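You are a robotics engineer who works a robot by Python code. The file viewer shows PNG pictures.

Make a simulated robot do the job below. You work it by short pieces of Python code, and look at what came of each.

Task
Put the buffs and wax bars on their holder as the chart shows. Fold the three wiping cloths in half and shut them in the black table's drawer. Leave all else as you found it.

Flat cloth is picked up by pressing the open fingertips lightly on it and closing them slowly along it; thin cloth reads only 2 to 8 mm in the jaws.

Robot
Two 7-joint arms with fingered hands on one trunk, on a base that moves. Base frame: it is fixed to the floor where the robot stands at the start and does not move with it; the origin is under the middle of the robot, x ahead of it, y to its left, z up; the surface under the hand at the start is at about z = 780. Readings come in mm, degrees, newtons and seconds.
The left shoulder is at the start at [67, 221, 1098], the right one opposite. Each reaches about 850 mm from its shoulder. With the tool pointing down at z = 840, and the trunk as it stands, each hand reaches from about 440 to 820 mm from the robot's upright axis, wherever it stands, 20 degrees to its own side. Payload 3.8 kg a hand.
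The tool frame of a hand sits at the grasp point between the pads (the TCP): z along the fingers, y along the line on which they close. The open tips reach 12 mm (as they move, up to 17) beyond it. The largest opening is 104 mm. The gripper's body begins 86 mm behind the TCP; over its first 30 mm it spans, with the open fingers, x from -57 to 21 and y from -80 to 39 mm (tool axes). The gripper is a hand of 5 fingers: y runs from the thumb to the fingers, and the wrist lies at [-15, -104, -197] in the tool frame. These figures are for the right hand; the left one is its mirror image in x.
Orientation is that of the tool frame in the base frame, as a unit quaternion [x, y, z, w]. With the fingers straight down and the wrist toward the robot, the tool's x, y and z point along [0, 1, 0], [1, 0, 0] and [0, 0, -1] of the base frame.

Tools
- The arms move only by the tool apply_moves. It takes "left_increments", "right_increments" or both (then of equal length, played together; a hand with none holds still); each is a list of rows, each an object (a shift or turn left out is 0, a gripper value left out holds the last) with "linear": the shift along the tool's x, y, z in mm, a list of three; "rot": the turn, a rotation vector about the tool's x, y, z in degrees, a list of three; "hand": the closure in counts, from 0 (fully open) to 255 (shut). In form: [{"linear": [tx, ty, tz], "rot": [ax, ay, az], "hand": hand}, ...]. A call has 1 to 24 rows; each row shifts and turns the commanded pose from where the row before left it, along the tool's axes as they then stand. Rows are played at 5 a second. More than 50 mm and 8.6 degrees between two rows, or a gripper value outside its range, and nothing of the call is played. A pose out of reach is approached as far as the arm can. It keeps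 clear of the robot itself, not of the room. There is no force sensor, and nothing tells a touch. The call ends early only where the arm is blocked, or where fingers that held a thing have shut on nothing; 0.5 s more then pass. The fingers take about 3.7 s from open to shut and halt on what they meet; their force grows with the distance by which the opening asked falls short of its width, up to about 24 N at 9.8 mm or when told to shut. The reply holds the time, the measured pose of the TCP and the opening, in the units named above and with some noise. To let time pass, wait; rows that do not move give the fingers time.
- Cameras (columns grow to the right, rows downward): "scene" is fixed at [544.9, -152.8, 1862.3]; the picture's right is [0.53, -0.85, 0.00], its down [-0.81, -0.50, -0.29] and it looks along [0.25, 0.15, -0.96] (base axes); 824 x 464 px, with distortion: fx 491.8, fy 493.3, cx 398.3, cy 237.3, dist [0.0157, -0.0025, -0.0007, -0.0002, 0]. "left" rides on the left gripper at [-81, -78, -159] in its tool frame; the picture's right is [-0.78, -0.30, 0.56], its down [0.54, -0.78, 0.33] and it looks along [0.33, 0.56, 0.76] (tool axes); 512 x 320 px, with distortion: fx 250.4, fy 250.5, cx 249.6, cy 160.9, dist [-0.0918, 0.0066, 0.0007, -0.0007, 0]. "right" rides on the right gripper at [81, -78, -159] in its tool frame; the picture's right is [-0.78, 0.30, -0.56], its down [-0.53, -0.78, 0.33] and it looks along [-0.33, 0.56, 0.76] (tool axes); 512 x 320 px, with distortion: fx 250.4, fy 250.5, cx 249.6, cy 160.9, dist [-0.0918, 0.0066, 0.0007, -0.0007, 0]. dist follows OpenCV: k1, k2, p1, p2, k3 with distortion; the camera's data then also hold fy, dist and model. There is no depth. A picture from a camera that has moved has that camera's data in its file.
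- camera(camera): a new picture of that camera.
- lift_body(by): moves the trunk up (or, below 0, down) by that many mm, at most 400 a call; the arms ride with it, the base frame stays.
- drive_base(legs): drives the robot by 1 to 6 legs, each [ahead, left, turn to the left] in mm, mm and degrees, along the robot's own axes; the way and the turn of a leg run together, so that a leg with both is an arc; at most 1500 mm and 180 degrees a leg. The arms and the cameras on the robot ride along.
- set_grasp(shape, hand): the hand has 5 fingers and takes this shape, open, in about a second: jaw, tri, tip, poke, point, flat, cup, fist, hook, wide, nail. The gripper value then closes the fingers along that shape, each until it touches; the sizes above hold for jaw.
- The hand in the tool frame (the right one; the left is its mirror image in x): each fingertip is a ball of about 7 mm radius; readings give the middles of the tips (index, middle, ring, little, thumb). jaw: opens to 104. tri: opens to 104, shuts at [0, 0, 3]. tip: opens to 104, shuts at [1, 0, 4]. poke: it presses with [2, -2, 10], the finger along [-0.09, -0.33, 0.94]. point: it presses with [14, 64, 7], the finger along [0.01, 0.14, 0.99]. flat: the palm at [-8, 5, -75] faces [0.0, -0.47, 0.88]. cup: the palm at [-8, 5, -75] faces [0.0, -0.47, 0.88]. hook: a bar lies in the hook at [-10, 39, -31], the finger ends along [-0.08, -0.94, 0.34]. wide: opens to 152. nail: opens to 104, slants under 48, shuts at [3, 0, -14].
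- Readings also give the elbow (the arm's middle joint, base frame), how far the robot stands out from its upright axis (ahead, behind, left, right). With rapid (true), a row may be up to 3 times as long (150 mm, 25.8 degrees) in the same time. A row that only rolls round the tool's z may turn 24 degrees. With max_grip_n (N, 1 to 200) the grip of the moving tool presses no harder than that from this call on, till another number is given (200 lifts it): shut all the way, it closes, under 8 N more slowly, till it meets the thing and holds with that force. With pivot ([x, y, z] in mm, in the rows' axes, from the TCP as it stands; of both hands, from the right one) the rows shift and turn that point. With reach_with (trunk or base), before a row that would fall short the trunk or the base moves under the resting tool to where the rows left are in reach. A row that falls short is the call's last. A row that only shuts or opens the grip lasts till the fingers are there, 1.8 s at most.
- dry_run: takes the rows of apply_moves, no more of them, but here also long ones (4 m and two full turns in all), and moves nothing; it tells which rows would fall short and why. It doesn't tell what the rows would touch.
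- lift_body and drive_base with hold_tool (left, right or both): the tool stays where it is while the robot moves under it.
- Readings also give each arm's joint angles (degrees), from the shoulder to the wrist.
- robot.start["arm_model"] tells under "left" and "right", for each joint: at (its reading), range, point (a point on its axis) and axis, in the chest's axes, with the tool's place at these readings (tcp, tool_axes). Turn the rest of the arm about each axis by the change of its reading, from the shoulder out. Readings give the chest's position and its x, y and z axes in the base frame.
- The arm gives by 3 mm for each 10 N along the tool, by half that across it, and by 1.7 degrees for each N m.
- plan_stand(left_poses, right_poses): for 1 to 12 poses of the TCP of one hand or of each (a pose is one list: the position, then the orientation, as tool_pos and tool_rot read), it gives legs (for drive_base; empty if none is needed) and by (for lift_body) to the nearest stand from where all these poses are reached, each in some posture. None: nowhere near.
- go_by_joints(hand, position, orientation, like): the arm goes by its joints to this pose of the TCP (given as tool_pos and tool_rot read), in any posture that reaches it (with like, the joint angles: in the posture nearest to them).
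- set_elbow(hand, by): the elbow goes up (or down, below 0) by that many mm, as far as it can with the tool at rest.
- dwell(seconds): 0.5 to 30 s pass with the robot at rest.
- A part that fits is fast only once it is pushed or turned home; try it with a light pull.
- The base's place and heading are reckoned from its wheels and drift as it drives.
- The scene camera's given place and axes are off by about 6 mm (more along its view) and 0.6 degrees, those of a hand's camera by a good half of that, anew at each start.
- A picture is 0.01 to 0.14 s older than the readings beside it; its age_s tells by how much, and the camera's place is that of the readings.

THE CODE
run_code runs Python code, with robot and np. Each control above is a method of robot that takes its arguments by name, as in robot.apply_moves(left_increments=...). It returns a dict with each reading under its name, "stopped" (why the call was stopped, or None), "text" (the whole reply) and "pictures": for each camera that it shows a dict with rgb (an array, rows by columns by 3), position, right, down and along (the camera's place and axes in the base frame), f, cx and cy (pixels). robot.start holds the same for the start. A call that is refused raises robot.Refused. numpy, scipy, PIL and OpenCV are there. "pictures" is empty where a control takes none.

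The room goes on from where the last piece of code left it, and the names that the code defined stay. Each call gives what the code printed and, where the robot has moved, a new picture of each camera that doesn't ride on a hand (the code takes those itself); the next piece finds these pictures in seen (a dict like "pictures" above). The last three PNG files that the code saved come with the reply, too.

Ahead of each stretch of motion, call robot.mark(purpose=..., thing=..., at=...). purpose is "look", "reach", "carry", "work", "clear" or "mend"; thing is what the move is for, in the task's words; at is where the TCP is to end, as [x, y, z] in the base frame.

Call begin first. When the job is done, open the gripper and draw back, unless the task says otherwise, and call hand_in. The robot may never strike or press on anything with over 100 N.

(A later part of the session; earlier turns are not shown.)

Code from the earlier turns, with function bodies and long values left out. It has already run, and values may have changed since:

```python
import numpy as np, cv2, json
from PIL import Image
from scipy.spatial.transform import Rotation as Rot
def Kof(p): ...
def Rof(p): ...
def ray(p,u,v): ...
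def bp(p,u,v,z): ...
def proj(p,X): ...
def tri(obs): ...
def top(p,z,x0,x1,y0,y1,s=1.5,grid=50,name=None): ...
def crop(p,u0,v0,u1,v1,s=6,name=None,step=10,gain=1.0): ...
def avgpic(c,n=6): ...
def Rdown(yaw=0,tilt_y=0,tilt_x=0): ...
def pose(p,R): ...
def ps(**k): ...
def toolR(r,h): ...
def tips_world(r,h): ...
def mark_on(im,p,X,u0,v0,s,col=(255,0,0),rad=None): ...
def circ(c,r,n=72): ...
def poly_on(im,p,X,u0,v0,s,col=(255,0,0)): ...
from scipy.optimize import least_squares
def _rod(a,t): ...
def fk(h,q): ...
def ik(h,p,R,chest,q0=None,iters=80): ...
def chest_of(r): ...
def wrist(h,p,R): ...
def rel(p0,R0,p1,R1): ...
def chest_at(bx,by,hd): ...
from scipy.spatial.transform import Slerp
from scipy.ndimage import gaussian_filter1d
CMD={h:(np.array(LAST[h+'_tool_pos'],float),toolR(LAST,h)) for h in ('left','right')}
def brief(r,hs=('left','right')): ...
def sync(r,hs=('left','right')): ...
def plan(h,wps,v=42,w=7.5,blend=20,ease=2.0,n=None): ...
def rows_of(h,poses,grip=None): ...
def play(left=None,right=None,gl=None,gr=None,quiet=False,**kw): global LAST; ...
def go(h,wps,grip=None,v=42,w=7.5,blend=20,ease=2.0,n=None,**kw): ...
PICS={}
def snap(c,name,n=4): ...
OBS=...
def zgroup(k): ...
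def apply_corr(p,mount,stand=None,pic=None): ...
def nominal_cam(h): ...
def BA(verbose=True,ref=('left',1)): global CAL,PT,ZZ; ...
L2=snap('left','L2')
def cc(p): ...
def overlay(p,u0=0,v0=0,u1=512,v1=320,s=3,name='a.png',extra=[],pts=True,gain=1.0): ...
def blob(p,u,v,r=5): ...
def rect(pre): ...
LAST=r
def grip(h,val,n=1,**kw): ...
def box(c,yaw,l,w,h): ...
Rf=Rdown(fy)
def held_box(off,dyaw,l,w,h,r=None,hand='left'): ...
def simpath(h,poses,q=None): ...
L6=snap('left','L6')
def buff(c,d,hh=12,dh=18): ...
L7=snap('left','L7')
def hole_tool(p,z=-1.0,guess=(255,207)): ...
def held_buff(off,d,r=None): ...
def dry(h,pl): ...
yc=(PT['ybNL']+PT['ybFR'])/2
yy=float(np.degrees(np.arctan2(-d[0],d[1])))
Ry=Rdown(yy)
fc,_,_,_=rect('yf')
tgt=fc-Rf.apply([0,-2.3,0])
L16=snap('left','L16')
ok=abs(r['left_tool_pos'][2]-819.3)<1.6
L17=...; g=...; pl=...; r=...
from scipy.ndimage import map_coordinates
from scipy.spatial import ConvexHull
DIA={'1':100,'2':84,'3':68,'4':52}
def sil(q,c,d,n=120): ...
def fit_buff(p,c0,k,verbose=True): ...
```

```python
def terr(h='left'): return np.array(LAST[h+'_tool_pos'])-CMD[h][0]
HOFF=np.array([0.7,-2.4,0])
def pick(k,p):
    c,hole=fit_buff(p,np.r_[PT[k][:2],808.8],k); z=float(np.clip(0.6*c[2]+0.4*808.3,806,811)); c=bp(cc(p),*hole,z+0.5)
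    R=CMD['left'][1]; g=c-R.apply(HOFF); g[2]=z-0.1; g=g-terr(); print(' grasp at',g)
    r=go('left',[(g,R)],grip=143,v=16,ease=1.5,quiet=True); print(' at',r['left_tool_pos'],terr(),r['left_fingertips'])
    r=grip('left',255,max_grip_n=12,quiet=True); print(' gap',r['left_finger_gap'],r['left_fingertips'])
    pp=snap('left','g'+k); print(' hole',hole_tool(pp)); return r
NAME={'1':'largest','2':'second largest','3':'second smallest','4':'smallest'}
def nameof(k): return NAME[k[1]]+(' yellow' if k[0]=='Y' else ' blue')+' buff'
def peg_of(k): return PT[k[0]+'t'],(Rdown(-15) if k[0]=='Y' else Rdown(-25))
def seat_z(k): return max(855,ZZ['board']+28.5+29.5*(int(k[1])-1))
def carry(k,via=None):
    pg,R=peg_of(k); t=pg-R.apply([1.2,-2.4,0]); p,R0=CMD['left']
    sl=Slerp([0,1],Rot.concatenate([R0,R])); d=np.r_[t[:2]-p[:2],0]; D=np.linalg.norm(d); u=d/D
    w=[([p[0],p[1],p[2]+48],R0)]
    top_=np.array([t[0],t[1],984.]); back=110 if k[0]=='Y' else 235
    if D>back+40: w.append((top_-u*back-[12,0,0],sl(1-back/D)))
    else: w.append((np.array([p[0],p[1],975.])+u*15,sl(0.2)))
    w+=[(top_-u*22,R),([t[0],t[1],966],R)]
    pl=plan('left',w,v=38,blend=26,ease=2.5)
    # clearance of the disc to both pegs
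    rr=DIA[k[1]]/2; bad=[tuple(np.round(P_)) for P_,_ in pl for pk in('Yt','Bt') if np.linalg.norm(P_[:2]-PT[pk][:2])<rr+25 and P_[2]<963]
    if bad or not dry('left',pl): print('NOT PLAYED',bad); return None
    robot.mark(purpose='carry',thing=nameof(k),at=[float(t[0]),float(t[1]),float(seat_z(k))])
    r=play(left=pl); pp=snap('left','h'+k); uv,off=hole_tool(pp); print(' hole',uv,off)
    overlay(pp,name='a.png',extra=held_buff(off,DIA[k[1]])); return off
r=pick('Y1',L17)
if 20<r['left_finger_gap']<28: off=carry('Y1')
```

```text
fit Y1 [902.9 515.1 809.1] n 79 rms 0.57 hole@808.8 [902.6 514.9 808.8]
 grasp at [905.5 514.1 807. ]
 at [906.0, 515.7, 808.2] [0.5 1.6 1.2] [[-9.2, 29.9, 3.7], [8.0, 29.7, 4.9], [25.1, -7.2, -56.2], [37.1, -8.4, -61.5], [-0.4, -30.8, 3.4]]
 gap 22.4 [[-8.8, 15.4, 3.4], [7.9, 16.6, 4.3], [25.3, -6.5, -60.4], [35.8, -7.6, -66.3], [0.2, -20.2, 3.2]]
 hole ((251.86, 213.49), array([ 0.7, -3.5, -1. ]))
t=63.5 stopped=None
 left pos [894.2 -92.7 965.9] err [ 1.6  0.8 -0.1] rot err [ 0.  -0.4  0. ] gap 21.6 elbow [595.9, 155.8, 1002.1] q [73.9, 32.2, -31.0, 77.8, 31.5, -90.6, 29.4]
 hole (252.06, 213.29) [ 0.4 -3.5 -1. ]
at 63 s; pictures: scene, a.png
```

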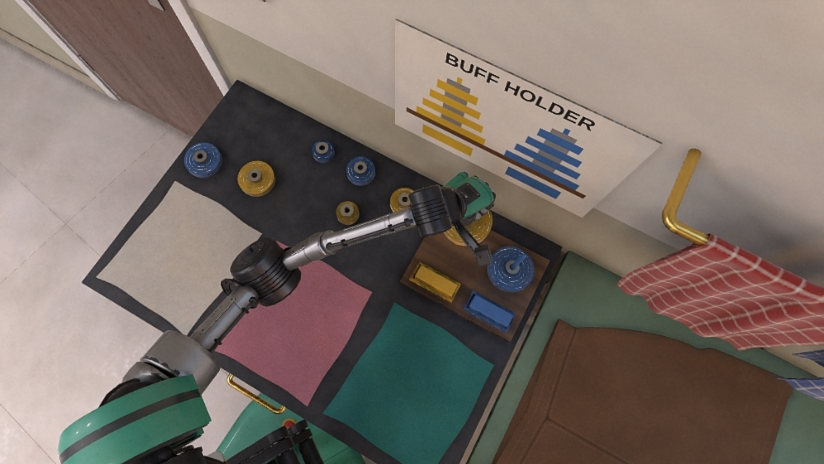

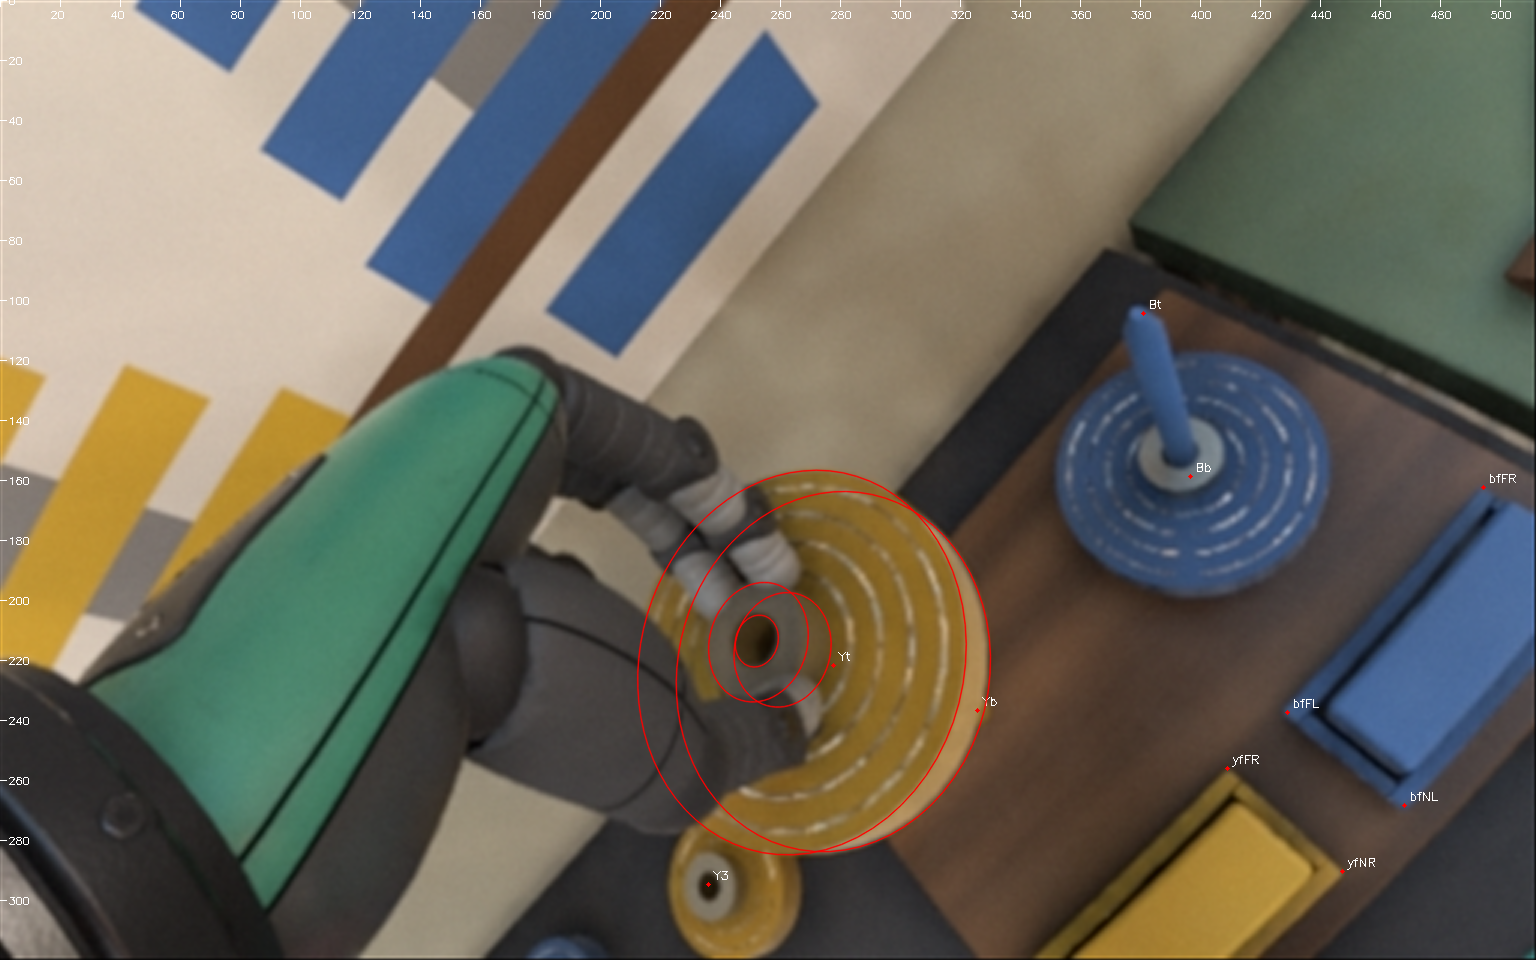

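```python
def thread(k,off):
    pg,R=peg_of(k); t=pg-R.apply([off[0],off[1]+0.4,0])-terr()*[.7,.7,0]; zs=seat_z(k); z=CMD['left'][0][2]; Z=[]
    for step in [5,8,10,12]: z-=step; Z.append(z)
    rem=z-zs; n=int(np.ceil(rem/14))+1
    s=np.linspace(0,1,n+1)[1:]; Z+=list(z-rem*(1-(1-s)**1.6))
    r=play(left=[(np.array([t[0],t[1],z_]),R) for z_ in Z]); print(r['left_fingertips'])
    pp=snap('left','d'+k); overlay(pp,150,130,350,300,5,name='a.png',extra=held_buff(off,DIA[k[1]]),gain=1.3); return r
r=thread('Y1',off)
```

```text
t=65.9 stopped=None
 left pos [893.6 -92.5 854.6] err [ 1.3  1.  -0.4] rot err [-0.  -0.2  0.2] gap 21.6 elbow [575.1, 174.1, 957.0] q [62.1, 33.7, -32.9, 78.4, 29.1, -78.9, 33.1]
[[-8.8, 13.8, 4.2], [8.8, 17.0, 4.7], [25.5, -3.7, -64.9], [36.6, -5.5, -70.8], [0.2, -20.2, 3.2]]
at 66 s; pictures: scene, a.png
```

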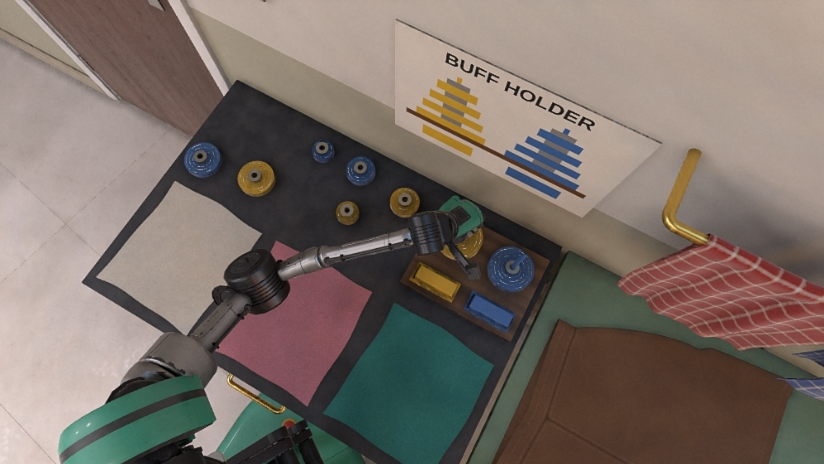

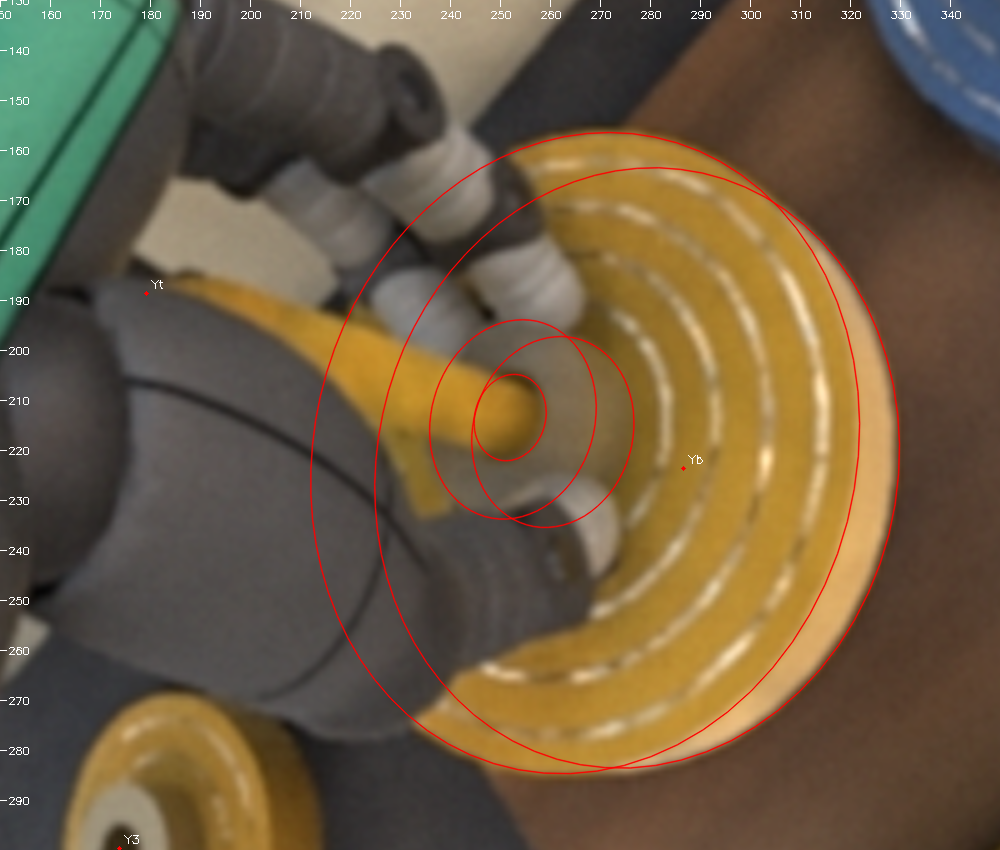

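```python
YAW={'Y2':10,'B2':20,'Y3':-12,'B3':-5,'Y4':-10,'B4':5}
def leave_and_reach(kprev,k):
    p,R0=CMD['left']
    robot.mark(purpose='clear',thing=nameof(kprev),at=[float(p[0]),float(p[1]),965])
    r=grip('left',140,quiet=True); snap('left','r'+kprev)
    R=Rdown(YAW[k]); g=PT[k]-R.apply(HOFF); d=np.r_[g[:2]-p[:2],0]; D=np.linalg.norm(d); u=d/D; sl=Slerp([0,1],Rot.concatenate([R0,R]))
    fwd=75 if kprev[0]=='Y' else 205; fwd=min(fwd,D-25)
    w=[([p[0],p[1],966],R0),(np.array([p[0],p[1],966.])+u*fwd,sl(fwd/D)),(np.array([g[0],g[1],876.])-u*14,R),([g[0],g[1],840],R)]
    pl=plan('left',w,blend=20)
    bad=[tuple(np.round(P_)) for P_,_ in pl for pk in('Yt','Bt') if 9<np.linalg.norm(P_[:2]-PT[pk][:2])<70 and P_[2]<950]
    if bad or not dry('left',pl): print('NOT PLAYED',bad); return None
    robot.mark(purpose='reach',thing=nameof(k),at=[float(g[0]),float(g[1]),808])
    r=play(left=pl); pp=snap('left','a'+k)
    overlay(pp,190,130,410,300,4,name='b.png',extra=buff(np.r_[PT[k][:2],808.8],DIA[k[1]],11.5)); return pp
def fetch(kprev,k):
    pp=leave_and_reach(kprev,k)
    if pp is None: return None
    c,hole=fit_buff(pp,np.r_[PT[k][:2],808.8],k,False)
    if np.linalg.norm(c-np.r_[PT[k][:2],808.5])>6 or LAST['left_elbow'][2]<885: print('check',c); return None
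    r=pick(k,pp)
    if 20<r['left_finger_gap']<28: return carry(k)
off=fetch('Y1','Y2')
```

```text
t=71.6 stopped=None
 left pos [776.6 385.  839.6] err [ 1.1  0.2 -0.4] rot err [ 0.1 -0.2 -0.2] gap 46.8 elbow [368.0, 365.0, 909.3] q [-11.8, 42.5, 55.1, 104.2, 42.5, -79.6, 9.9]
 fit Y2 [773.8 385.7 808. ] n 83 rms 0.44 hole@808.8 [773.3 385.1 808.8]
 grasp at [774.8 384.7 808.4]
 at [775.4, 385.0, 808.3] [ 0.6  0.3 -0.1] [[-9.1, 30.1, 4.1], [9.1, 29.5, 4.0], [24.4, -6.9, -54.8], [36.4, -8.0, -62.3], [-0.4, -30.5, 3.4]]
 gap 21.8 [[-9.7, 14.4, 4.3], [8.8, 15.5, 4.1], [24.5, -7.5, -60.9], [36.3, -7.2, -67.7], [0.4, -20.7, 3.1]]
 hole ((251.33, 213.16), array([ 1. , -3.1, -1. ]))
t=78.9 stopped=None
 left pos [893.1 -93.2 966.4] err [0.5 0.3 0.4] rot err [ 0.1 -0.2 -0.2] gap 20.0 elbow [598.1, 162.0, 1010.2] q [75.5, 34.0, -34.4, 77.6, 34.3, -89.8, 30.9]
 hole (251.16, 213.29) [ 1.2 -3.1 -1. ]
at 79 s; pictures: scene, b.png, a.png
```

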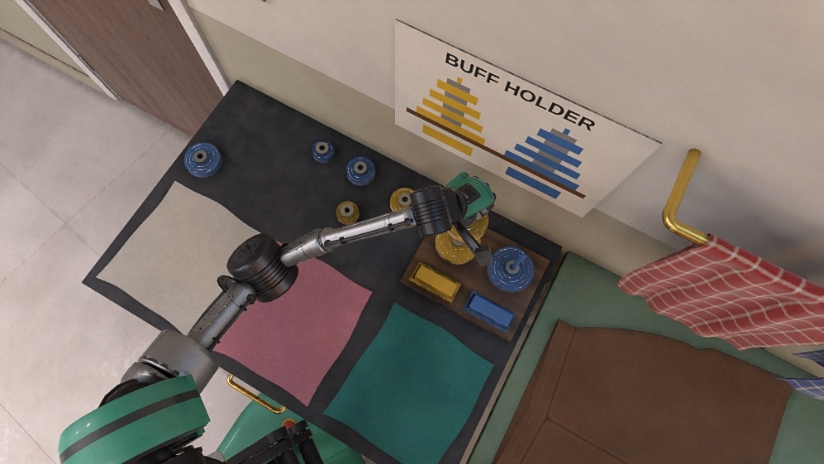

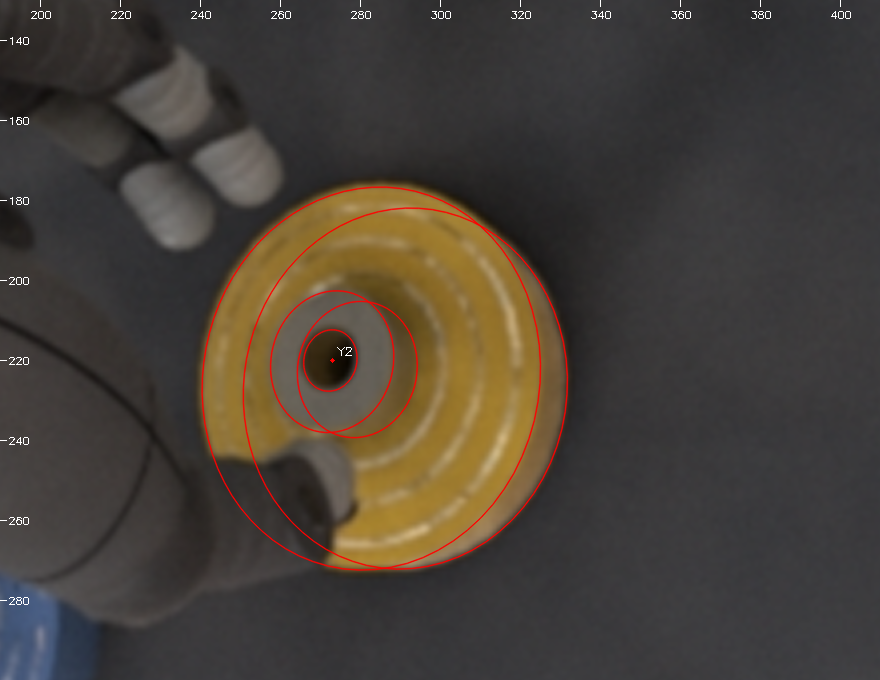

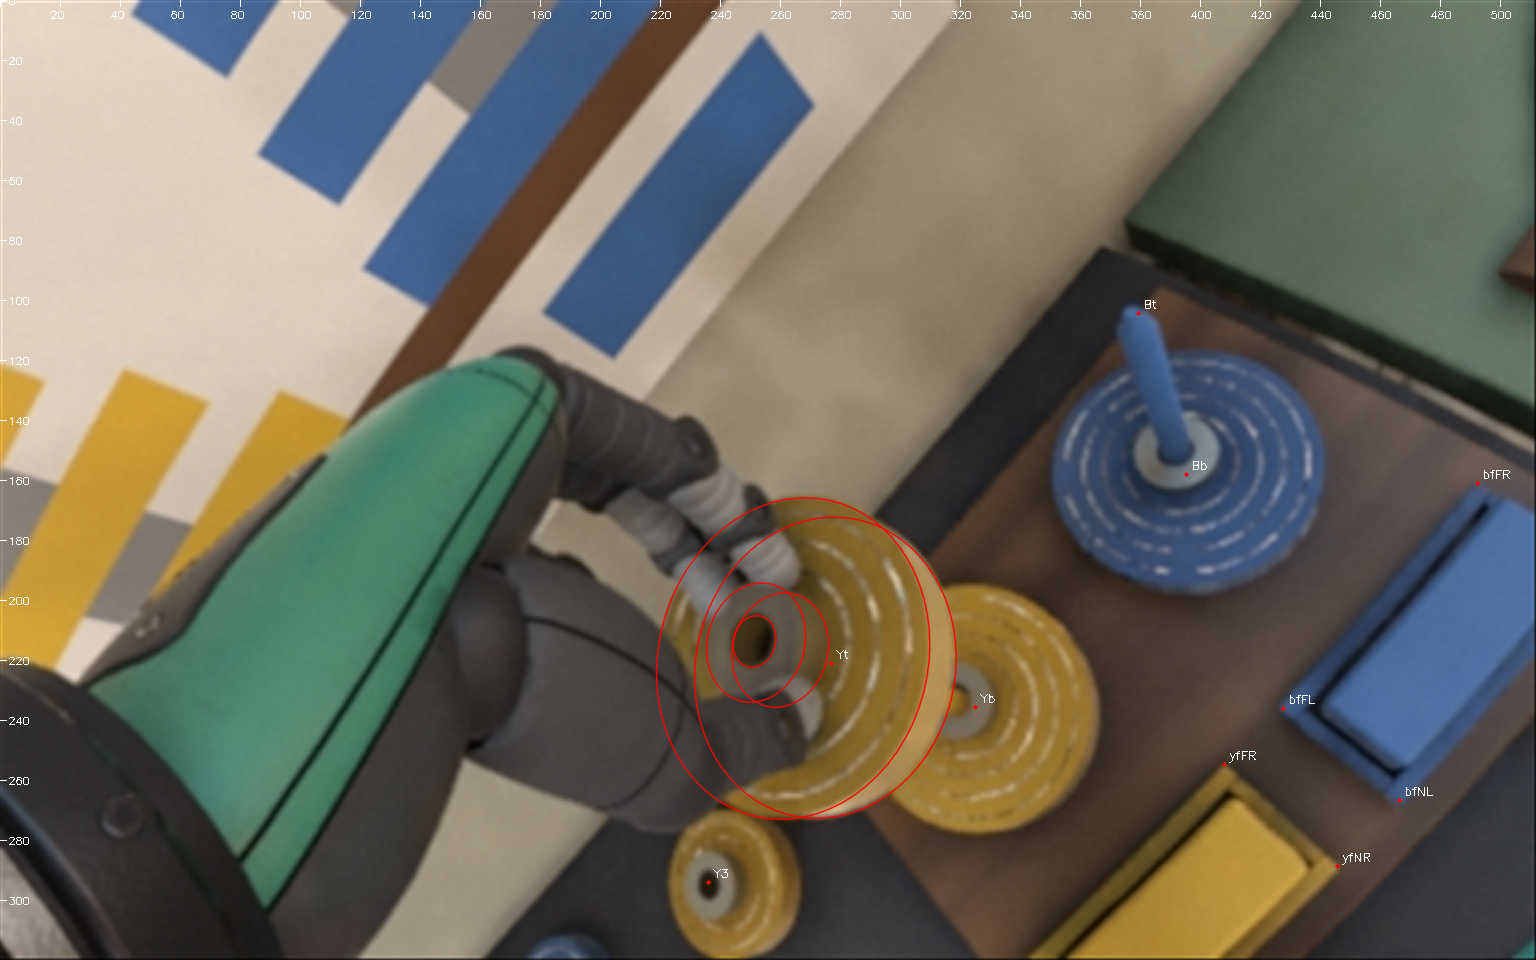

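```python
def seat_z(k): return max(855,826.3+29.5*(int(k[1])-1))
r=thread('Y2',off)
```

```text
t=81.5 stopped=None
 left pos [893.7 -93.6 856.9] err [1.2 0.1 1.1] rot err [ 0.3 -0.4 -0.2] gap 20.2 elbow [577.9, 177.0, 963.0] q [63.5, 34.7, -35.3, 78.3, 30.5, -78.4, 33.8]
[[-9.1, 13.8, 4.1], [10.1, 16.4, 4.1], [25.0, -4.1, -65.5], [37.5, -6.2, -71.6], [0.4, -20.7, 3.1]]
at 81 s; pictures: scene, a.png
```

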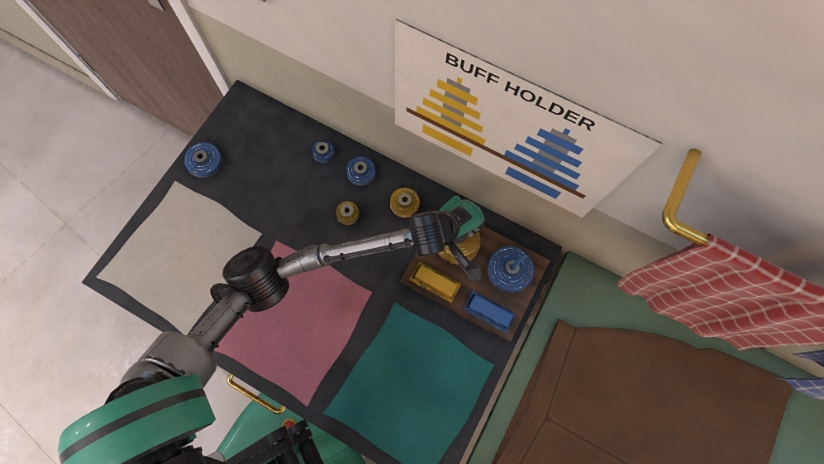

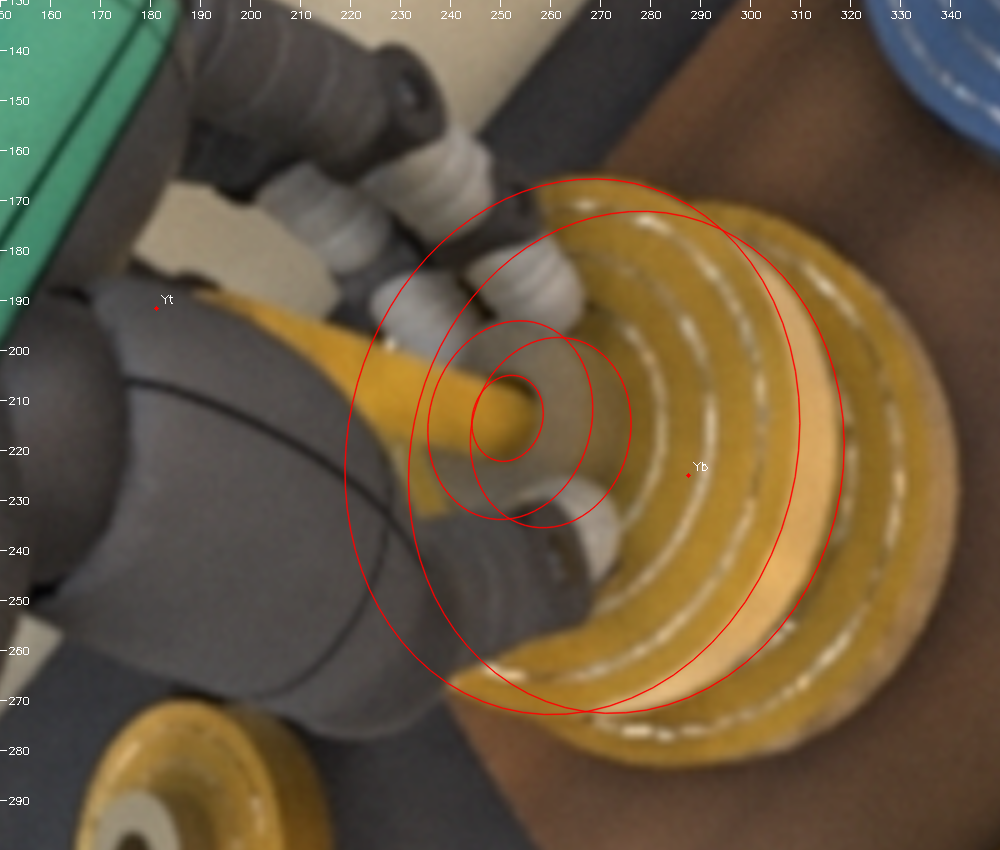

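```python
def fetch(kprev,k):
    pp=leave_and_reach(kprev,k)
    if pp is None: return None
    c,hole=fit_buff(pp,np.r_[PT[k][:2],808.8],k,False)
    if np.linalg.norm(c-np.r_[PT[k][:2],808.5])>6 or LAST['left_elbow'][2]<880: print('check',c); return None
    r=pick(k,pp)
    if 19<r['left_finger_gap']<28: return carry(k)
off=fetch('Y2','Y3')
print(fit_buff(PICS['dY2'],[890.7,-91.6,857],'Y2'),fit_buff(PICS['rY2'],[890.7,-91.6,857],'Y2'))
```

```text
t=85.4 stopped=None
 left pos [913.8  57.9 840.8] err [0.5 0.1 0.8] rot err [ 0.2 -0.   0.1] gap 45.6 elbow [549.1, 275.0, 969.1] q [50.4, 52.6, -24.9, 83.5, 41.9, -71.7, 27.2]
 fit Y3 [912.4  62.8 804.4] n 89 rms 0.7 hole@808.8 [910.2  61.  808.8]
 grasp at [913.   60.5 805.1]
 at [914.0, 60.0, 806.3] [ 1.  -0.5  1.2] [[-9.3, 29.9, 3.2], [8.3, 30.1, 4.3], [25.3, -7.5, -54.7], [36.6, -8.0, -62.0], [0.7, -31.1, 3.2]]
 gap 18.6 [[-9.1, 13.9, 4.2], [9.7, 17.9, 4.1], [24.5, -6.9, -59.9], [35.8, -7.0, -65.7], [-0.5, -19.7, 2.9]]
 hole ((250.91, 214.3), array([ 1.7, -3.7, -1. ]))
 fit Y2 [892.2 -90.9 857.8] n 48 rms 1.76 hole@808.8 [915.1 -67.3 808.8]
 fit Y2 [882.9 -89.3 866. ] n 35 rms 1.92 hole@808.8 [910.5 -68.1 808.8]
(array([892.2, -90.9, 857.8]), (250.53, 221.36)) (array([882.9, -89.3, 866. ]), (252.79, 224.73))
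at 88 s; pictures: scene, b.png
```

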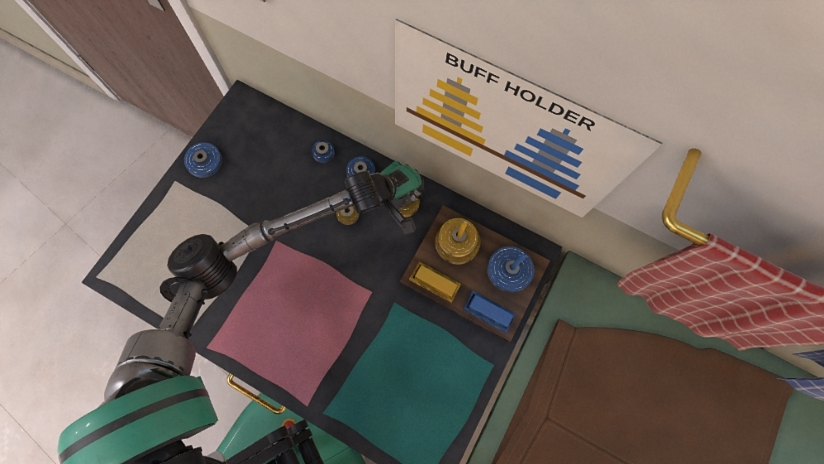

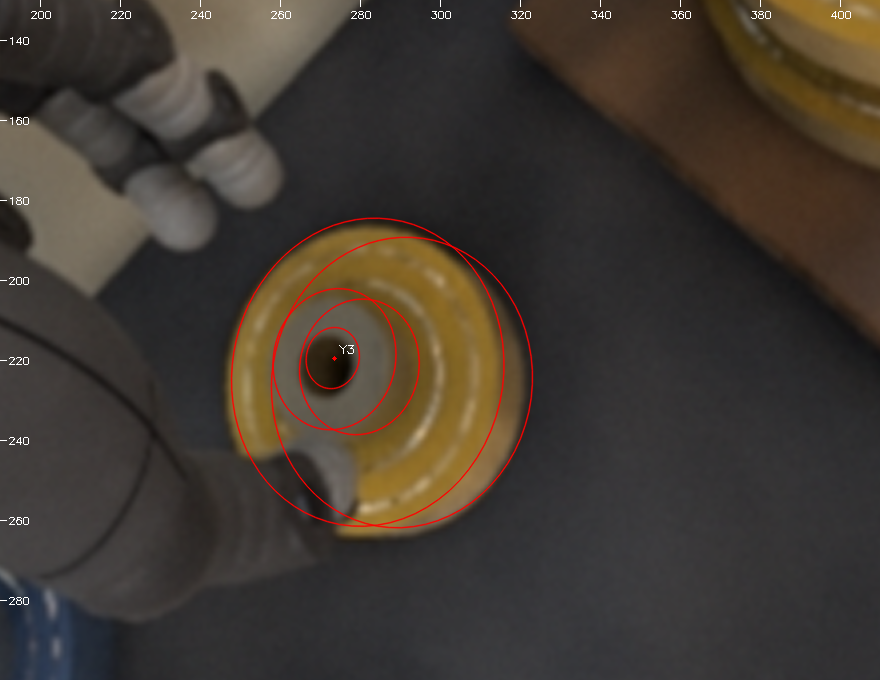

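```python
pp=snap('left','gY3b'); uv,off=hole_tool(pp); print(uv,off)
a=overlay(pp,200,140,340,290,6,None,extra=held_buff([1.0,-3.2,-2.5],68),pts=False,gain=1.4); b=overlay(PICS['gY2'],200,140,340,290,6,None,extra=held_buff([1.0,-3.1,-1],84,PICS['gY2']['r']),pts=False,gain=1.4)
Image.fromarray(np.hstack([a,b])).save('a.png')
for n,k in (('L2','Y3'),('L6','Y3'),('L6','B3'),('L2','B3'),('hY2','Y3')):
    print(n,k,bp(cc(PICS[n]),*blob(PICS[n],*proj(cc(PICS[n]),PT[k])[0],8),808.3))
```

```text
(250.88, 214.11) [ 1.6 -3.5 -1. ]
L2 Y3 [910.6  59.3 808.3]
L6 Y3 [912.3  58.9 808.3]
L6 B3 [923.4 189.7 808.3]
L2 B3 [921.6 189.5 808.3]
hY2 Y3 [909.6  59.2 808.3]
at 88 s; pictures: a.png
```

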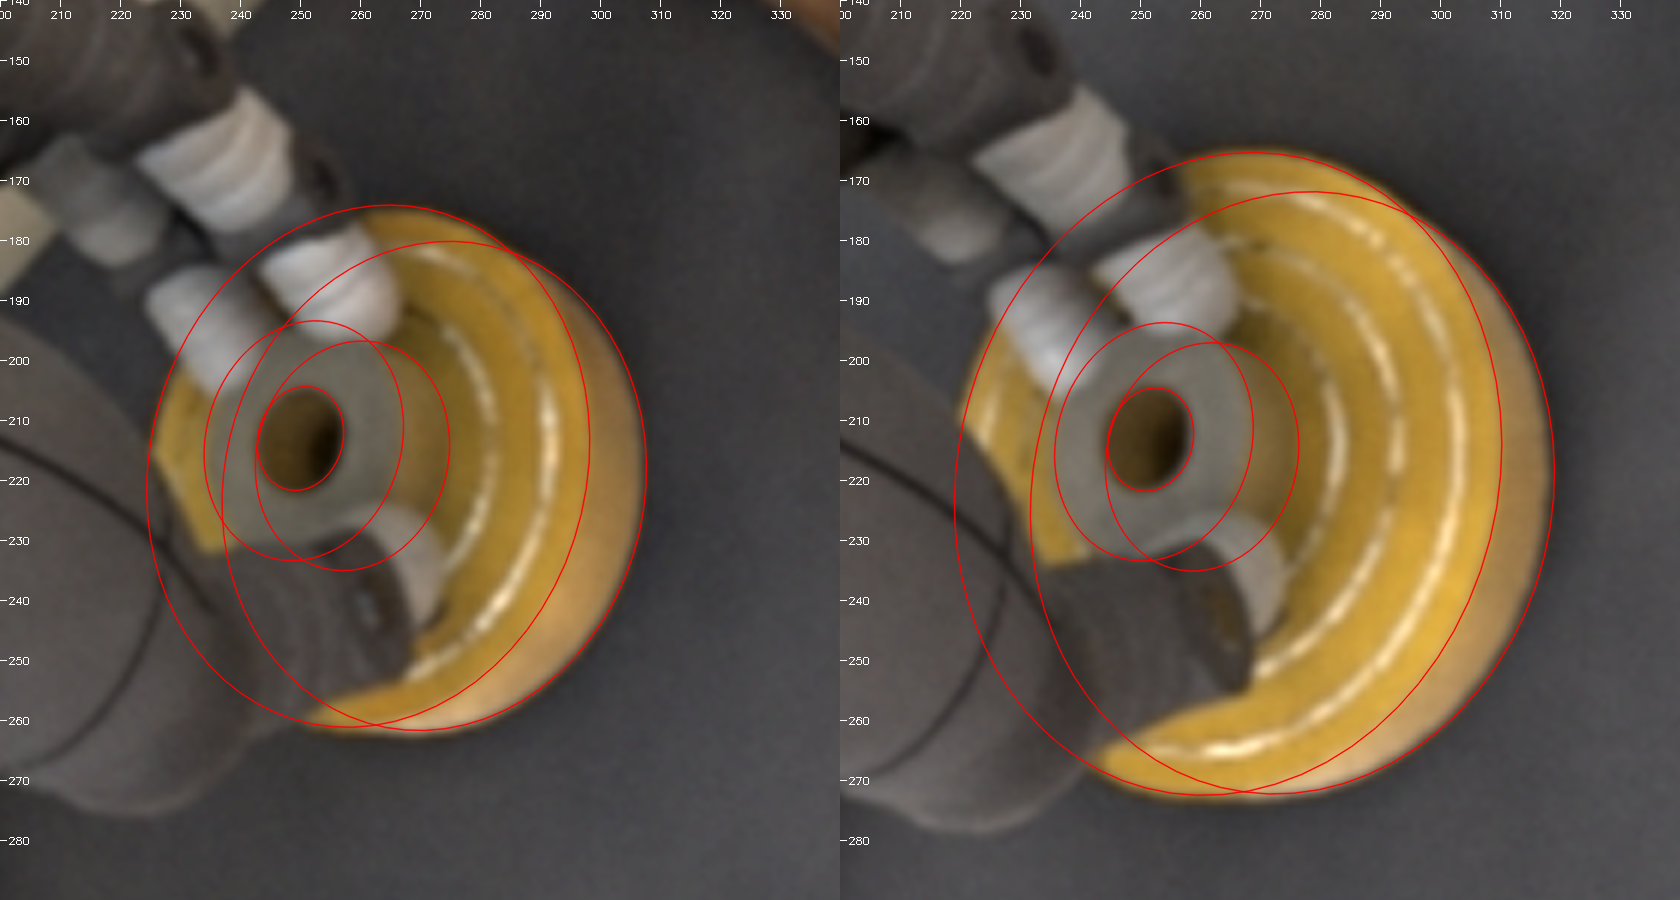

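```python
p,R=CMD['left']; robot.mark(purpose='carry',thing=nameof('Y3'),at=[893,-93,885])
r=go('left',[(p+[0,0,22],R)],v=15,ease=1,quiet=True); print(r['left_finger_gap'],r['left_fingertips'])
pp=snap('left','gY3c'); uv2,off=hole_tool(pp); print(uv2,off)
if np.hypot(uv2[0]-uv[0],uv2[1]-uv[1])<2 and r['left_finger_gap']>17: off=carry('Y3')
```

```text
18.6 [[-9.1, 13.9, 4.2], [9.0, 15.9, 4.1], [24.4, -5.1, -65.3], [36.8, -5.8, -70.3], [-0.5, -19.7, 2.9]]
(250.57, 214.31) [ 1.9 -3.5 -1. ]
t=92.0 stopped=None
 left pos [893.1 -93.2 966.9] err [0.5 0.3 0.9] rot err [ 0.3 -0.   0.5] gap 18.5 elbow [599.0, 161.9, 1012.0] q [76.0, 34.2, -35.2, 77.4, 34.6, -89.8, 31.7]
 hole (250.12, 214.11) [ 2.2 -3.2 -1. ]
at 92 s; pictures: scene, a.png
```

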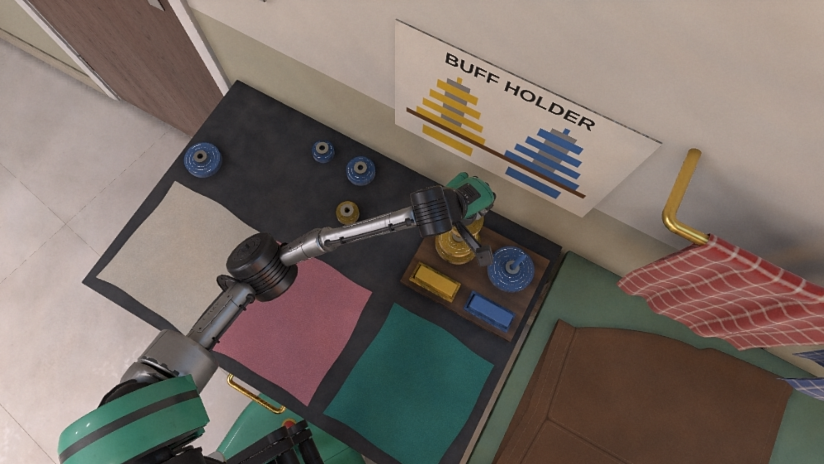

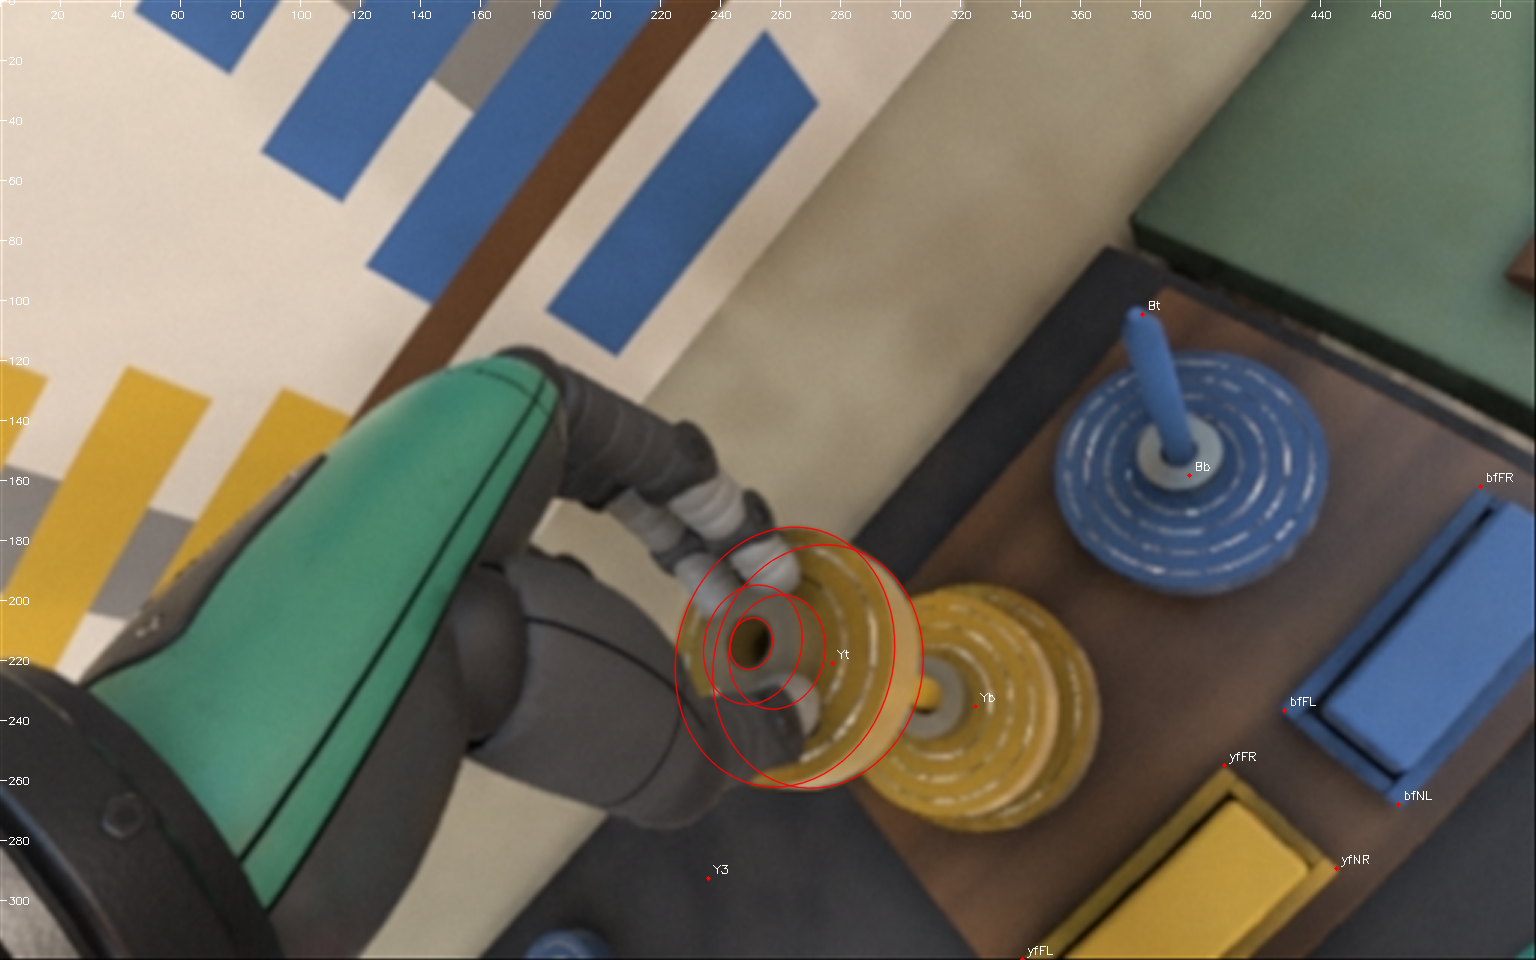

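```python
r=thread('Y3',np.array([1.8,-3.4,-1]))
```

```text
t=94.1 stopped=None
 left pos [893.8 -94.7 887. ] err [ 1.1 -0.3  1.7] rot err [ 0.3 -0.2  0.3] gap 18.2 elbow [584.1, 174.0, 977.1] q [66.9, 35.0, -35.8, 78.6, 31.9, -81.7, 34.0]
[[-7.6, 12.8, 4.1], [9.0, 15.9, 4.1], [24.4, -5.1, -65.3], [36.8, -5.8, -70.3], [-0.5, -19.7, 2.9]]
at 94 s; pictures: scene, a.png
```

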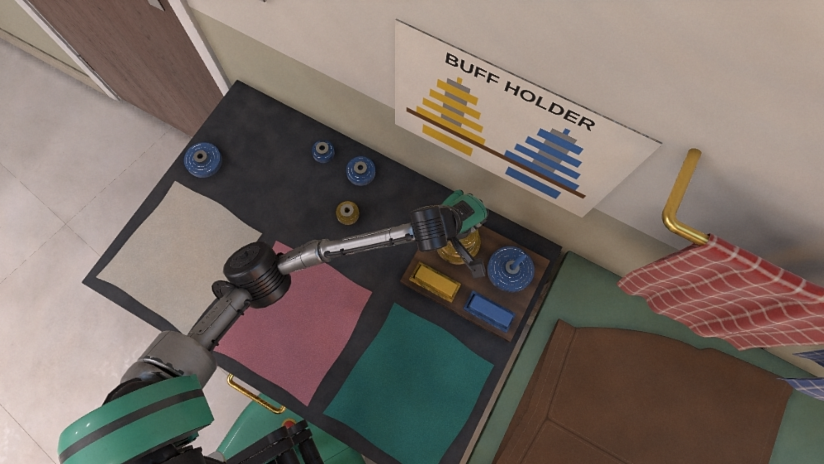

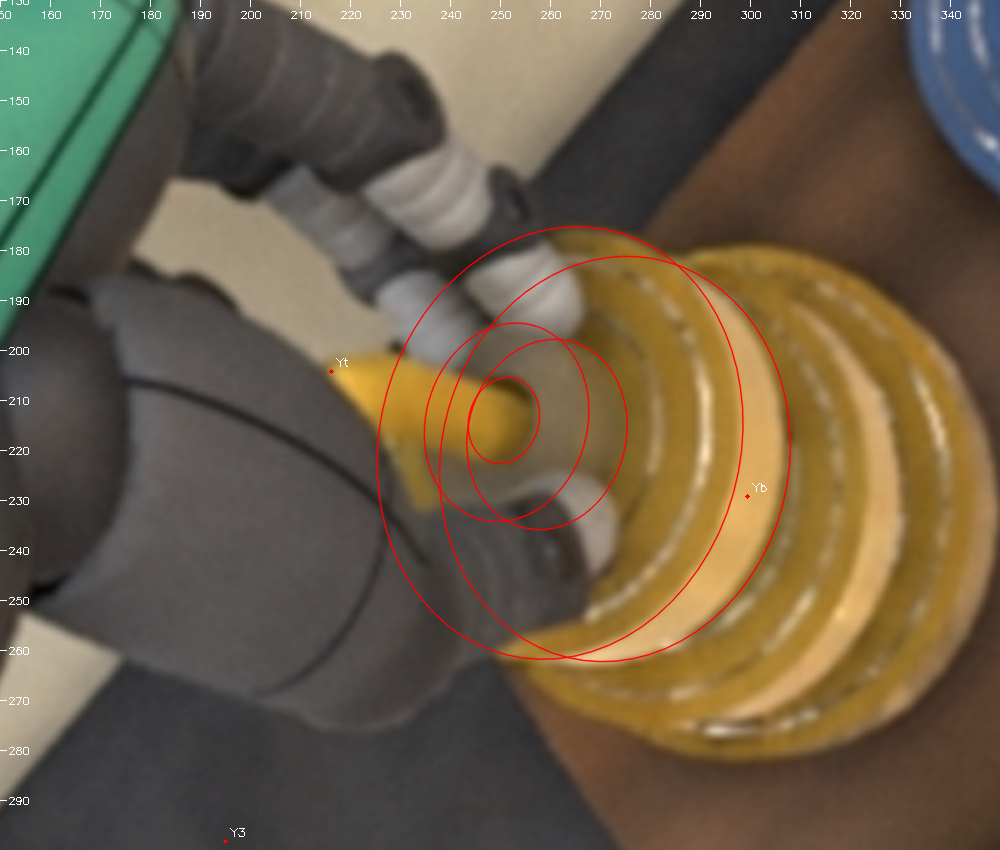

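```python
pp=leave_and_reach('Y3','Y4')
c,hole=fit_buff(pp,np.r_[PT['Y4'][:2],808.8],'Y4')
print(tri([(cc(pp),*hole),(cc(L6),366.9,145.0),(cc(L2),*OBS['L2']['Y4'])]))
a=overlay(PICS['dY3'],200,150,340,290,6,None,pts=False,gain=1.3); b=overlay(PICS['rY3'],200,150,340,290,6,None,pts=False,gain=1.3)
Image.fromarray(np.hstack([a,b])).save('a.png')
```

```text
t=98.8 stopped=None
 left pos [821.6 155.3 839.7] err [ 1.4  0.3 -0.3] rot err [0. 0. 0.] gap 46.8 elbow [460.0, 385.1, 1003.8] q [-1.6, 70.6, 15.2, 108.8, 52.2, -66.1, 35.0]
 fit Y4 [819.8 158.1 805.6] n 99 rms 0.25 hole@808.8 [817.6 156.8 808.8]
(array([818. , 156.4, 808.5]), [0.5606566238632127, 0.6752785109315802, 0.46698930126153976])
at 99 s; pictures: scene, b.png, a.png
```

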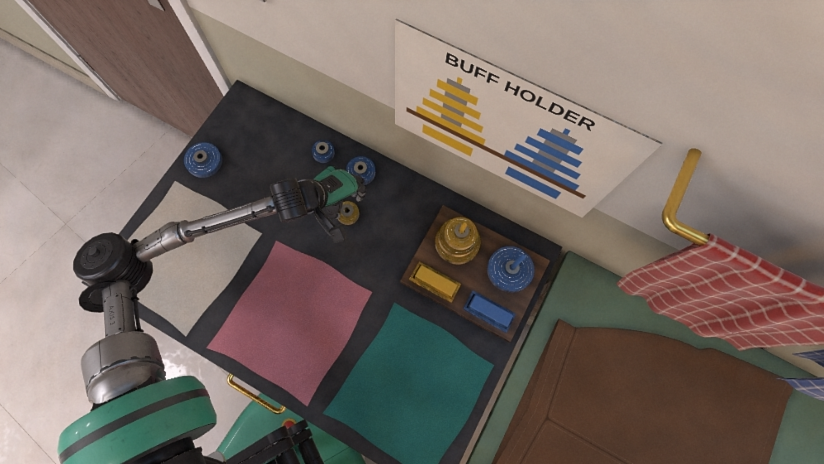

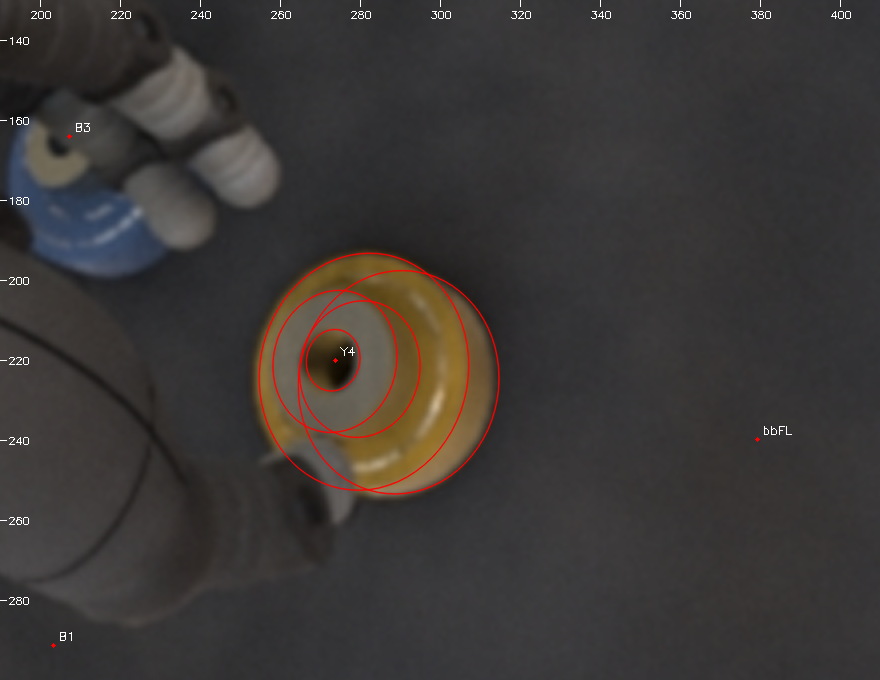

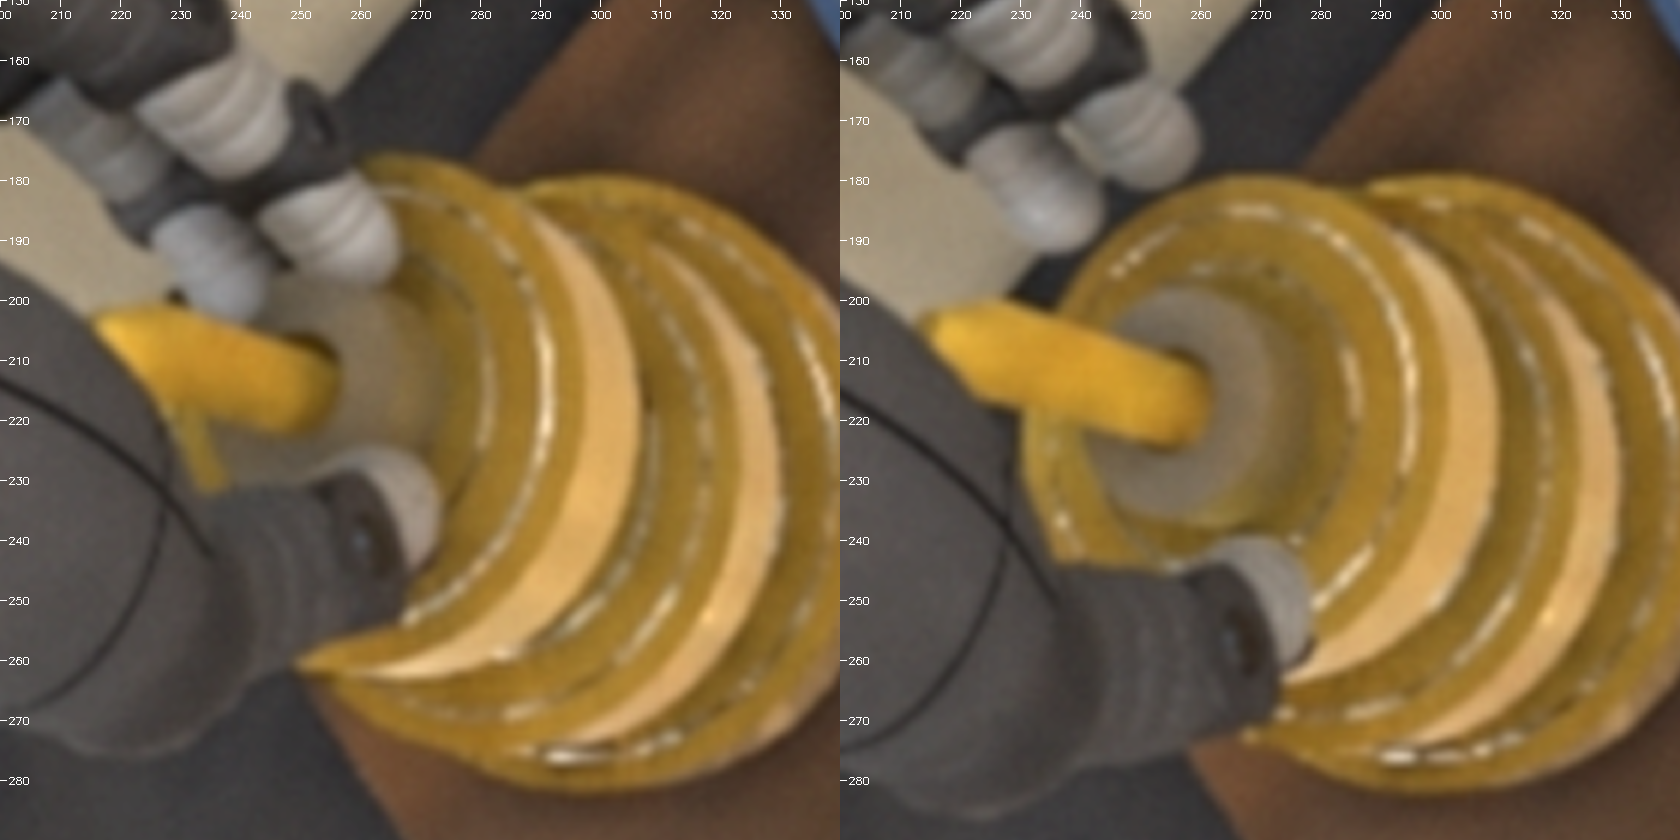

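```python
def seat_z(k): return max(854.5,824.5+28.4*(int(k[1])-1))
def pick(k,p,z=None):
    c,hole=fit_buff(p,np.r_[PT[k][:2],808.8],k)
    if z is None: z=float(np.clip(0.5*c[2]+0.5*807.6,805.5,810))
    c=bp(cc(p),*hole,z+0.5)
    R=CMD['left'][1]; g=c-R.apply(HOFF); g[2]=z-0.1; g=g-terr(); print(' grasp at',g)
    r=go('left',[(g,R)],grip=153,v=16,ease=1.5,quiet=True); print(' at',r['left_tool_pos'],terr(),r['left_fingertips'])
    r=grip('left',255,max_grip_n=12,quiet=True); print(' gap',r['left_finger_gap'],r['left_fingertips'],terr())
    pp=snap('left','g'+k); print(' hole',hole_tool(pp)); return r
r=pick('Y4',pp)
if 18<r['left_finger_gap']<28: off=carry('Y4')
```

```text
fit Y4 [819.8 158.1 805.6] n 99 rms 0.25 hole@808.8 [817.6 156.8 808.8]
 grasp at [819.3 156.  806.8]
 at [820.2, 156.4, 806.4] [ 0.9  0.4 -0.4] [[-9.6, 27.8, 3.9], [8.2, 28.9, 3.7], [25.5, -6.2, -55.2], [36.1, -7.9, -61.8], [0.5, -27.9, 3.5]]
 gap 20.7 [[-8.0, 16.2, 3.6], [9.4, 17.1, 4.2], [25.7, -6.3, -60.0], [36.3, -6.9, -65.9], [0.6, -17.9, 2.9]] [ 0.7  0.2 -0.2]
 hole ((252.7, 211.83), array([-0.5, -2.7, -1. ]))
t=104.8 stopped=None
 left pos [893.1 -94.5 967.5] err [ 0.5 -1.   1.5] rot err [ 0.3 -0.   0. ] gap 18.6 elbow [599.0, 163.2, 1014.0] q [76.3, 34.3, -35.7, 77.2, 35.1, -89.6, 31.5]
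 hole (251.15, 211.93) [ 0.8 -2.1 -1. ]
at 105 s; pictures: scene, a.png
```

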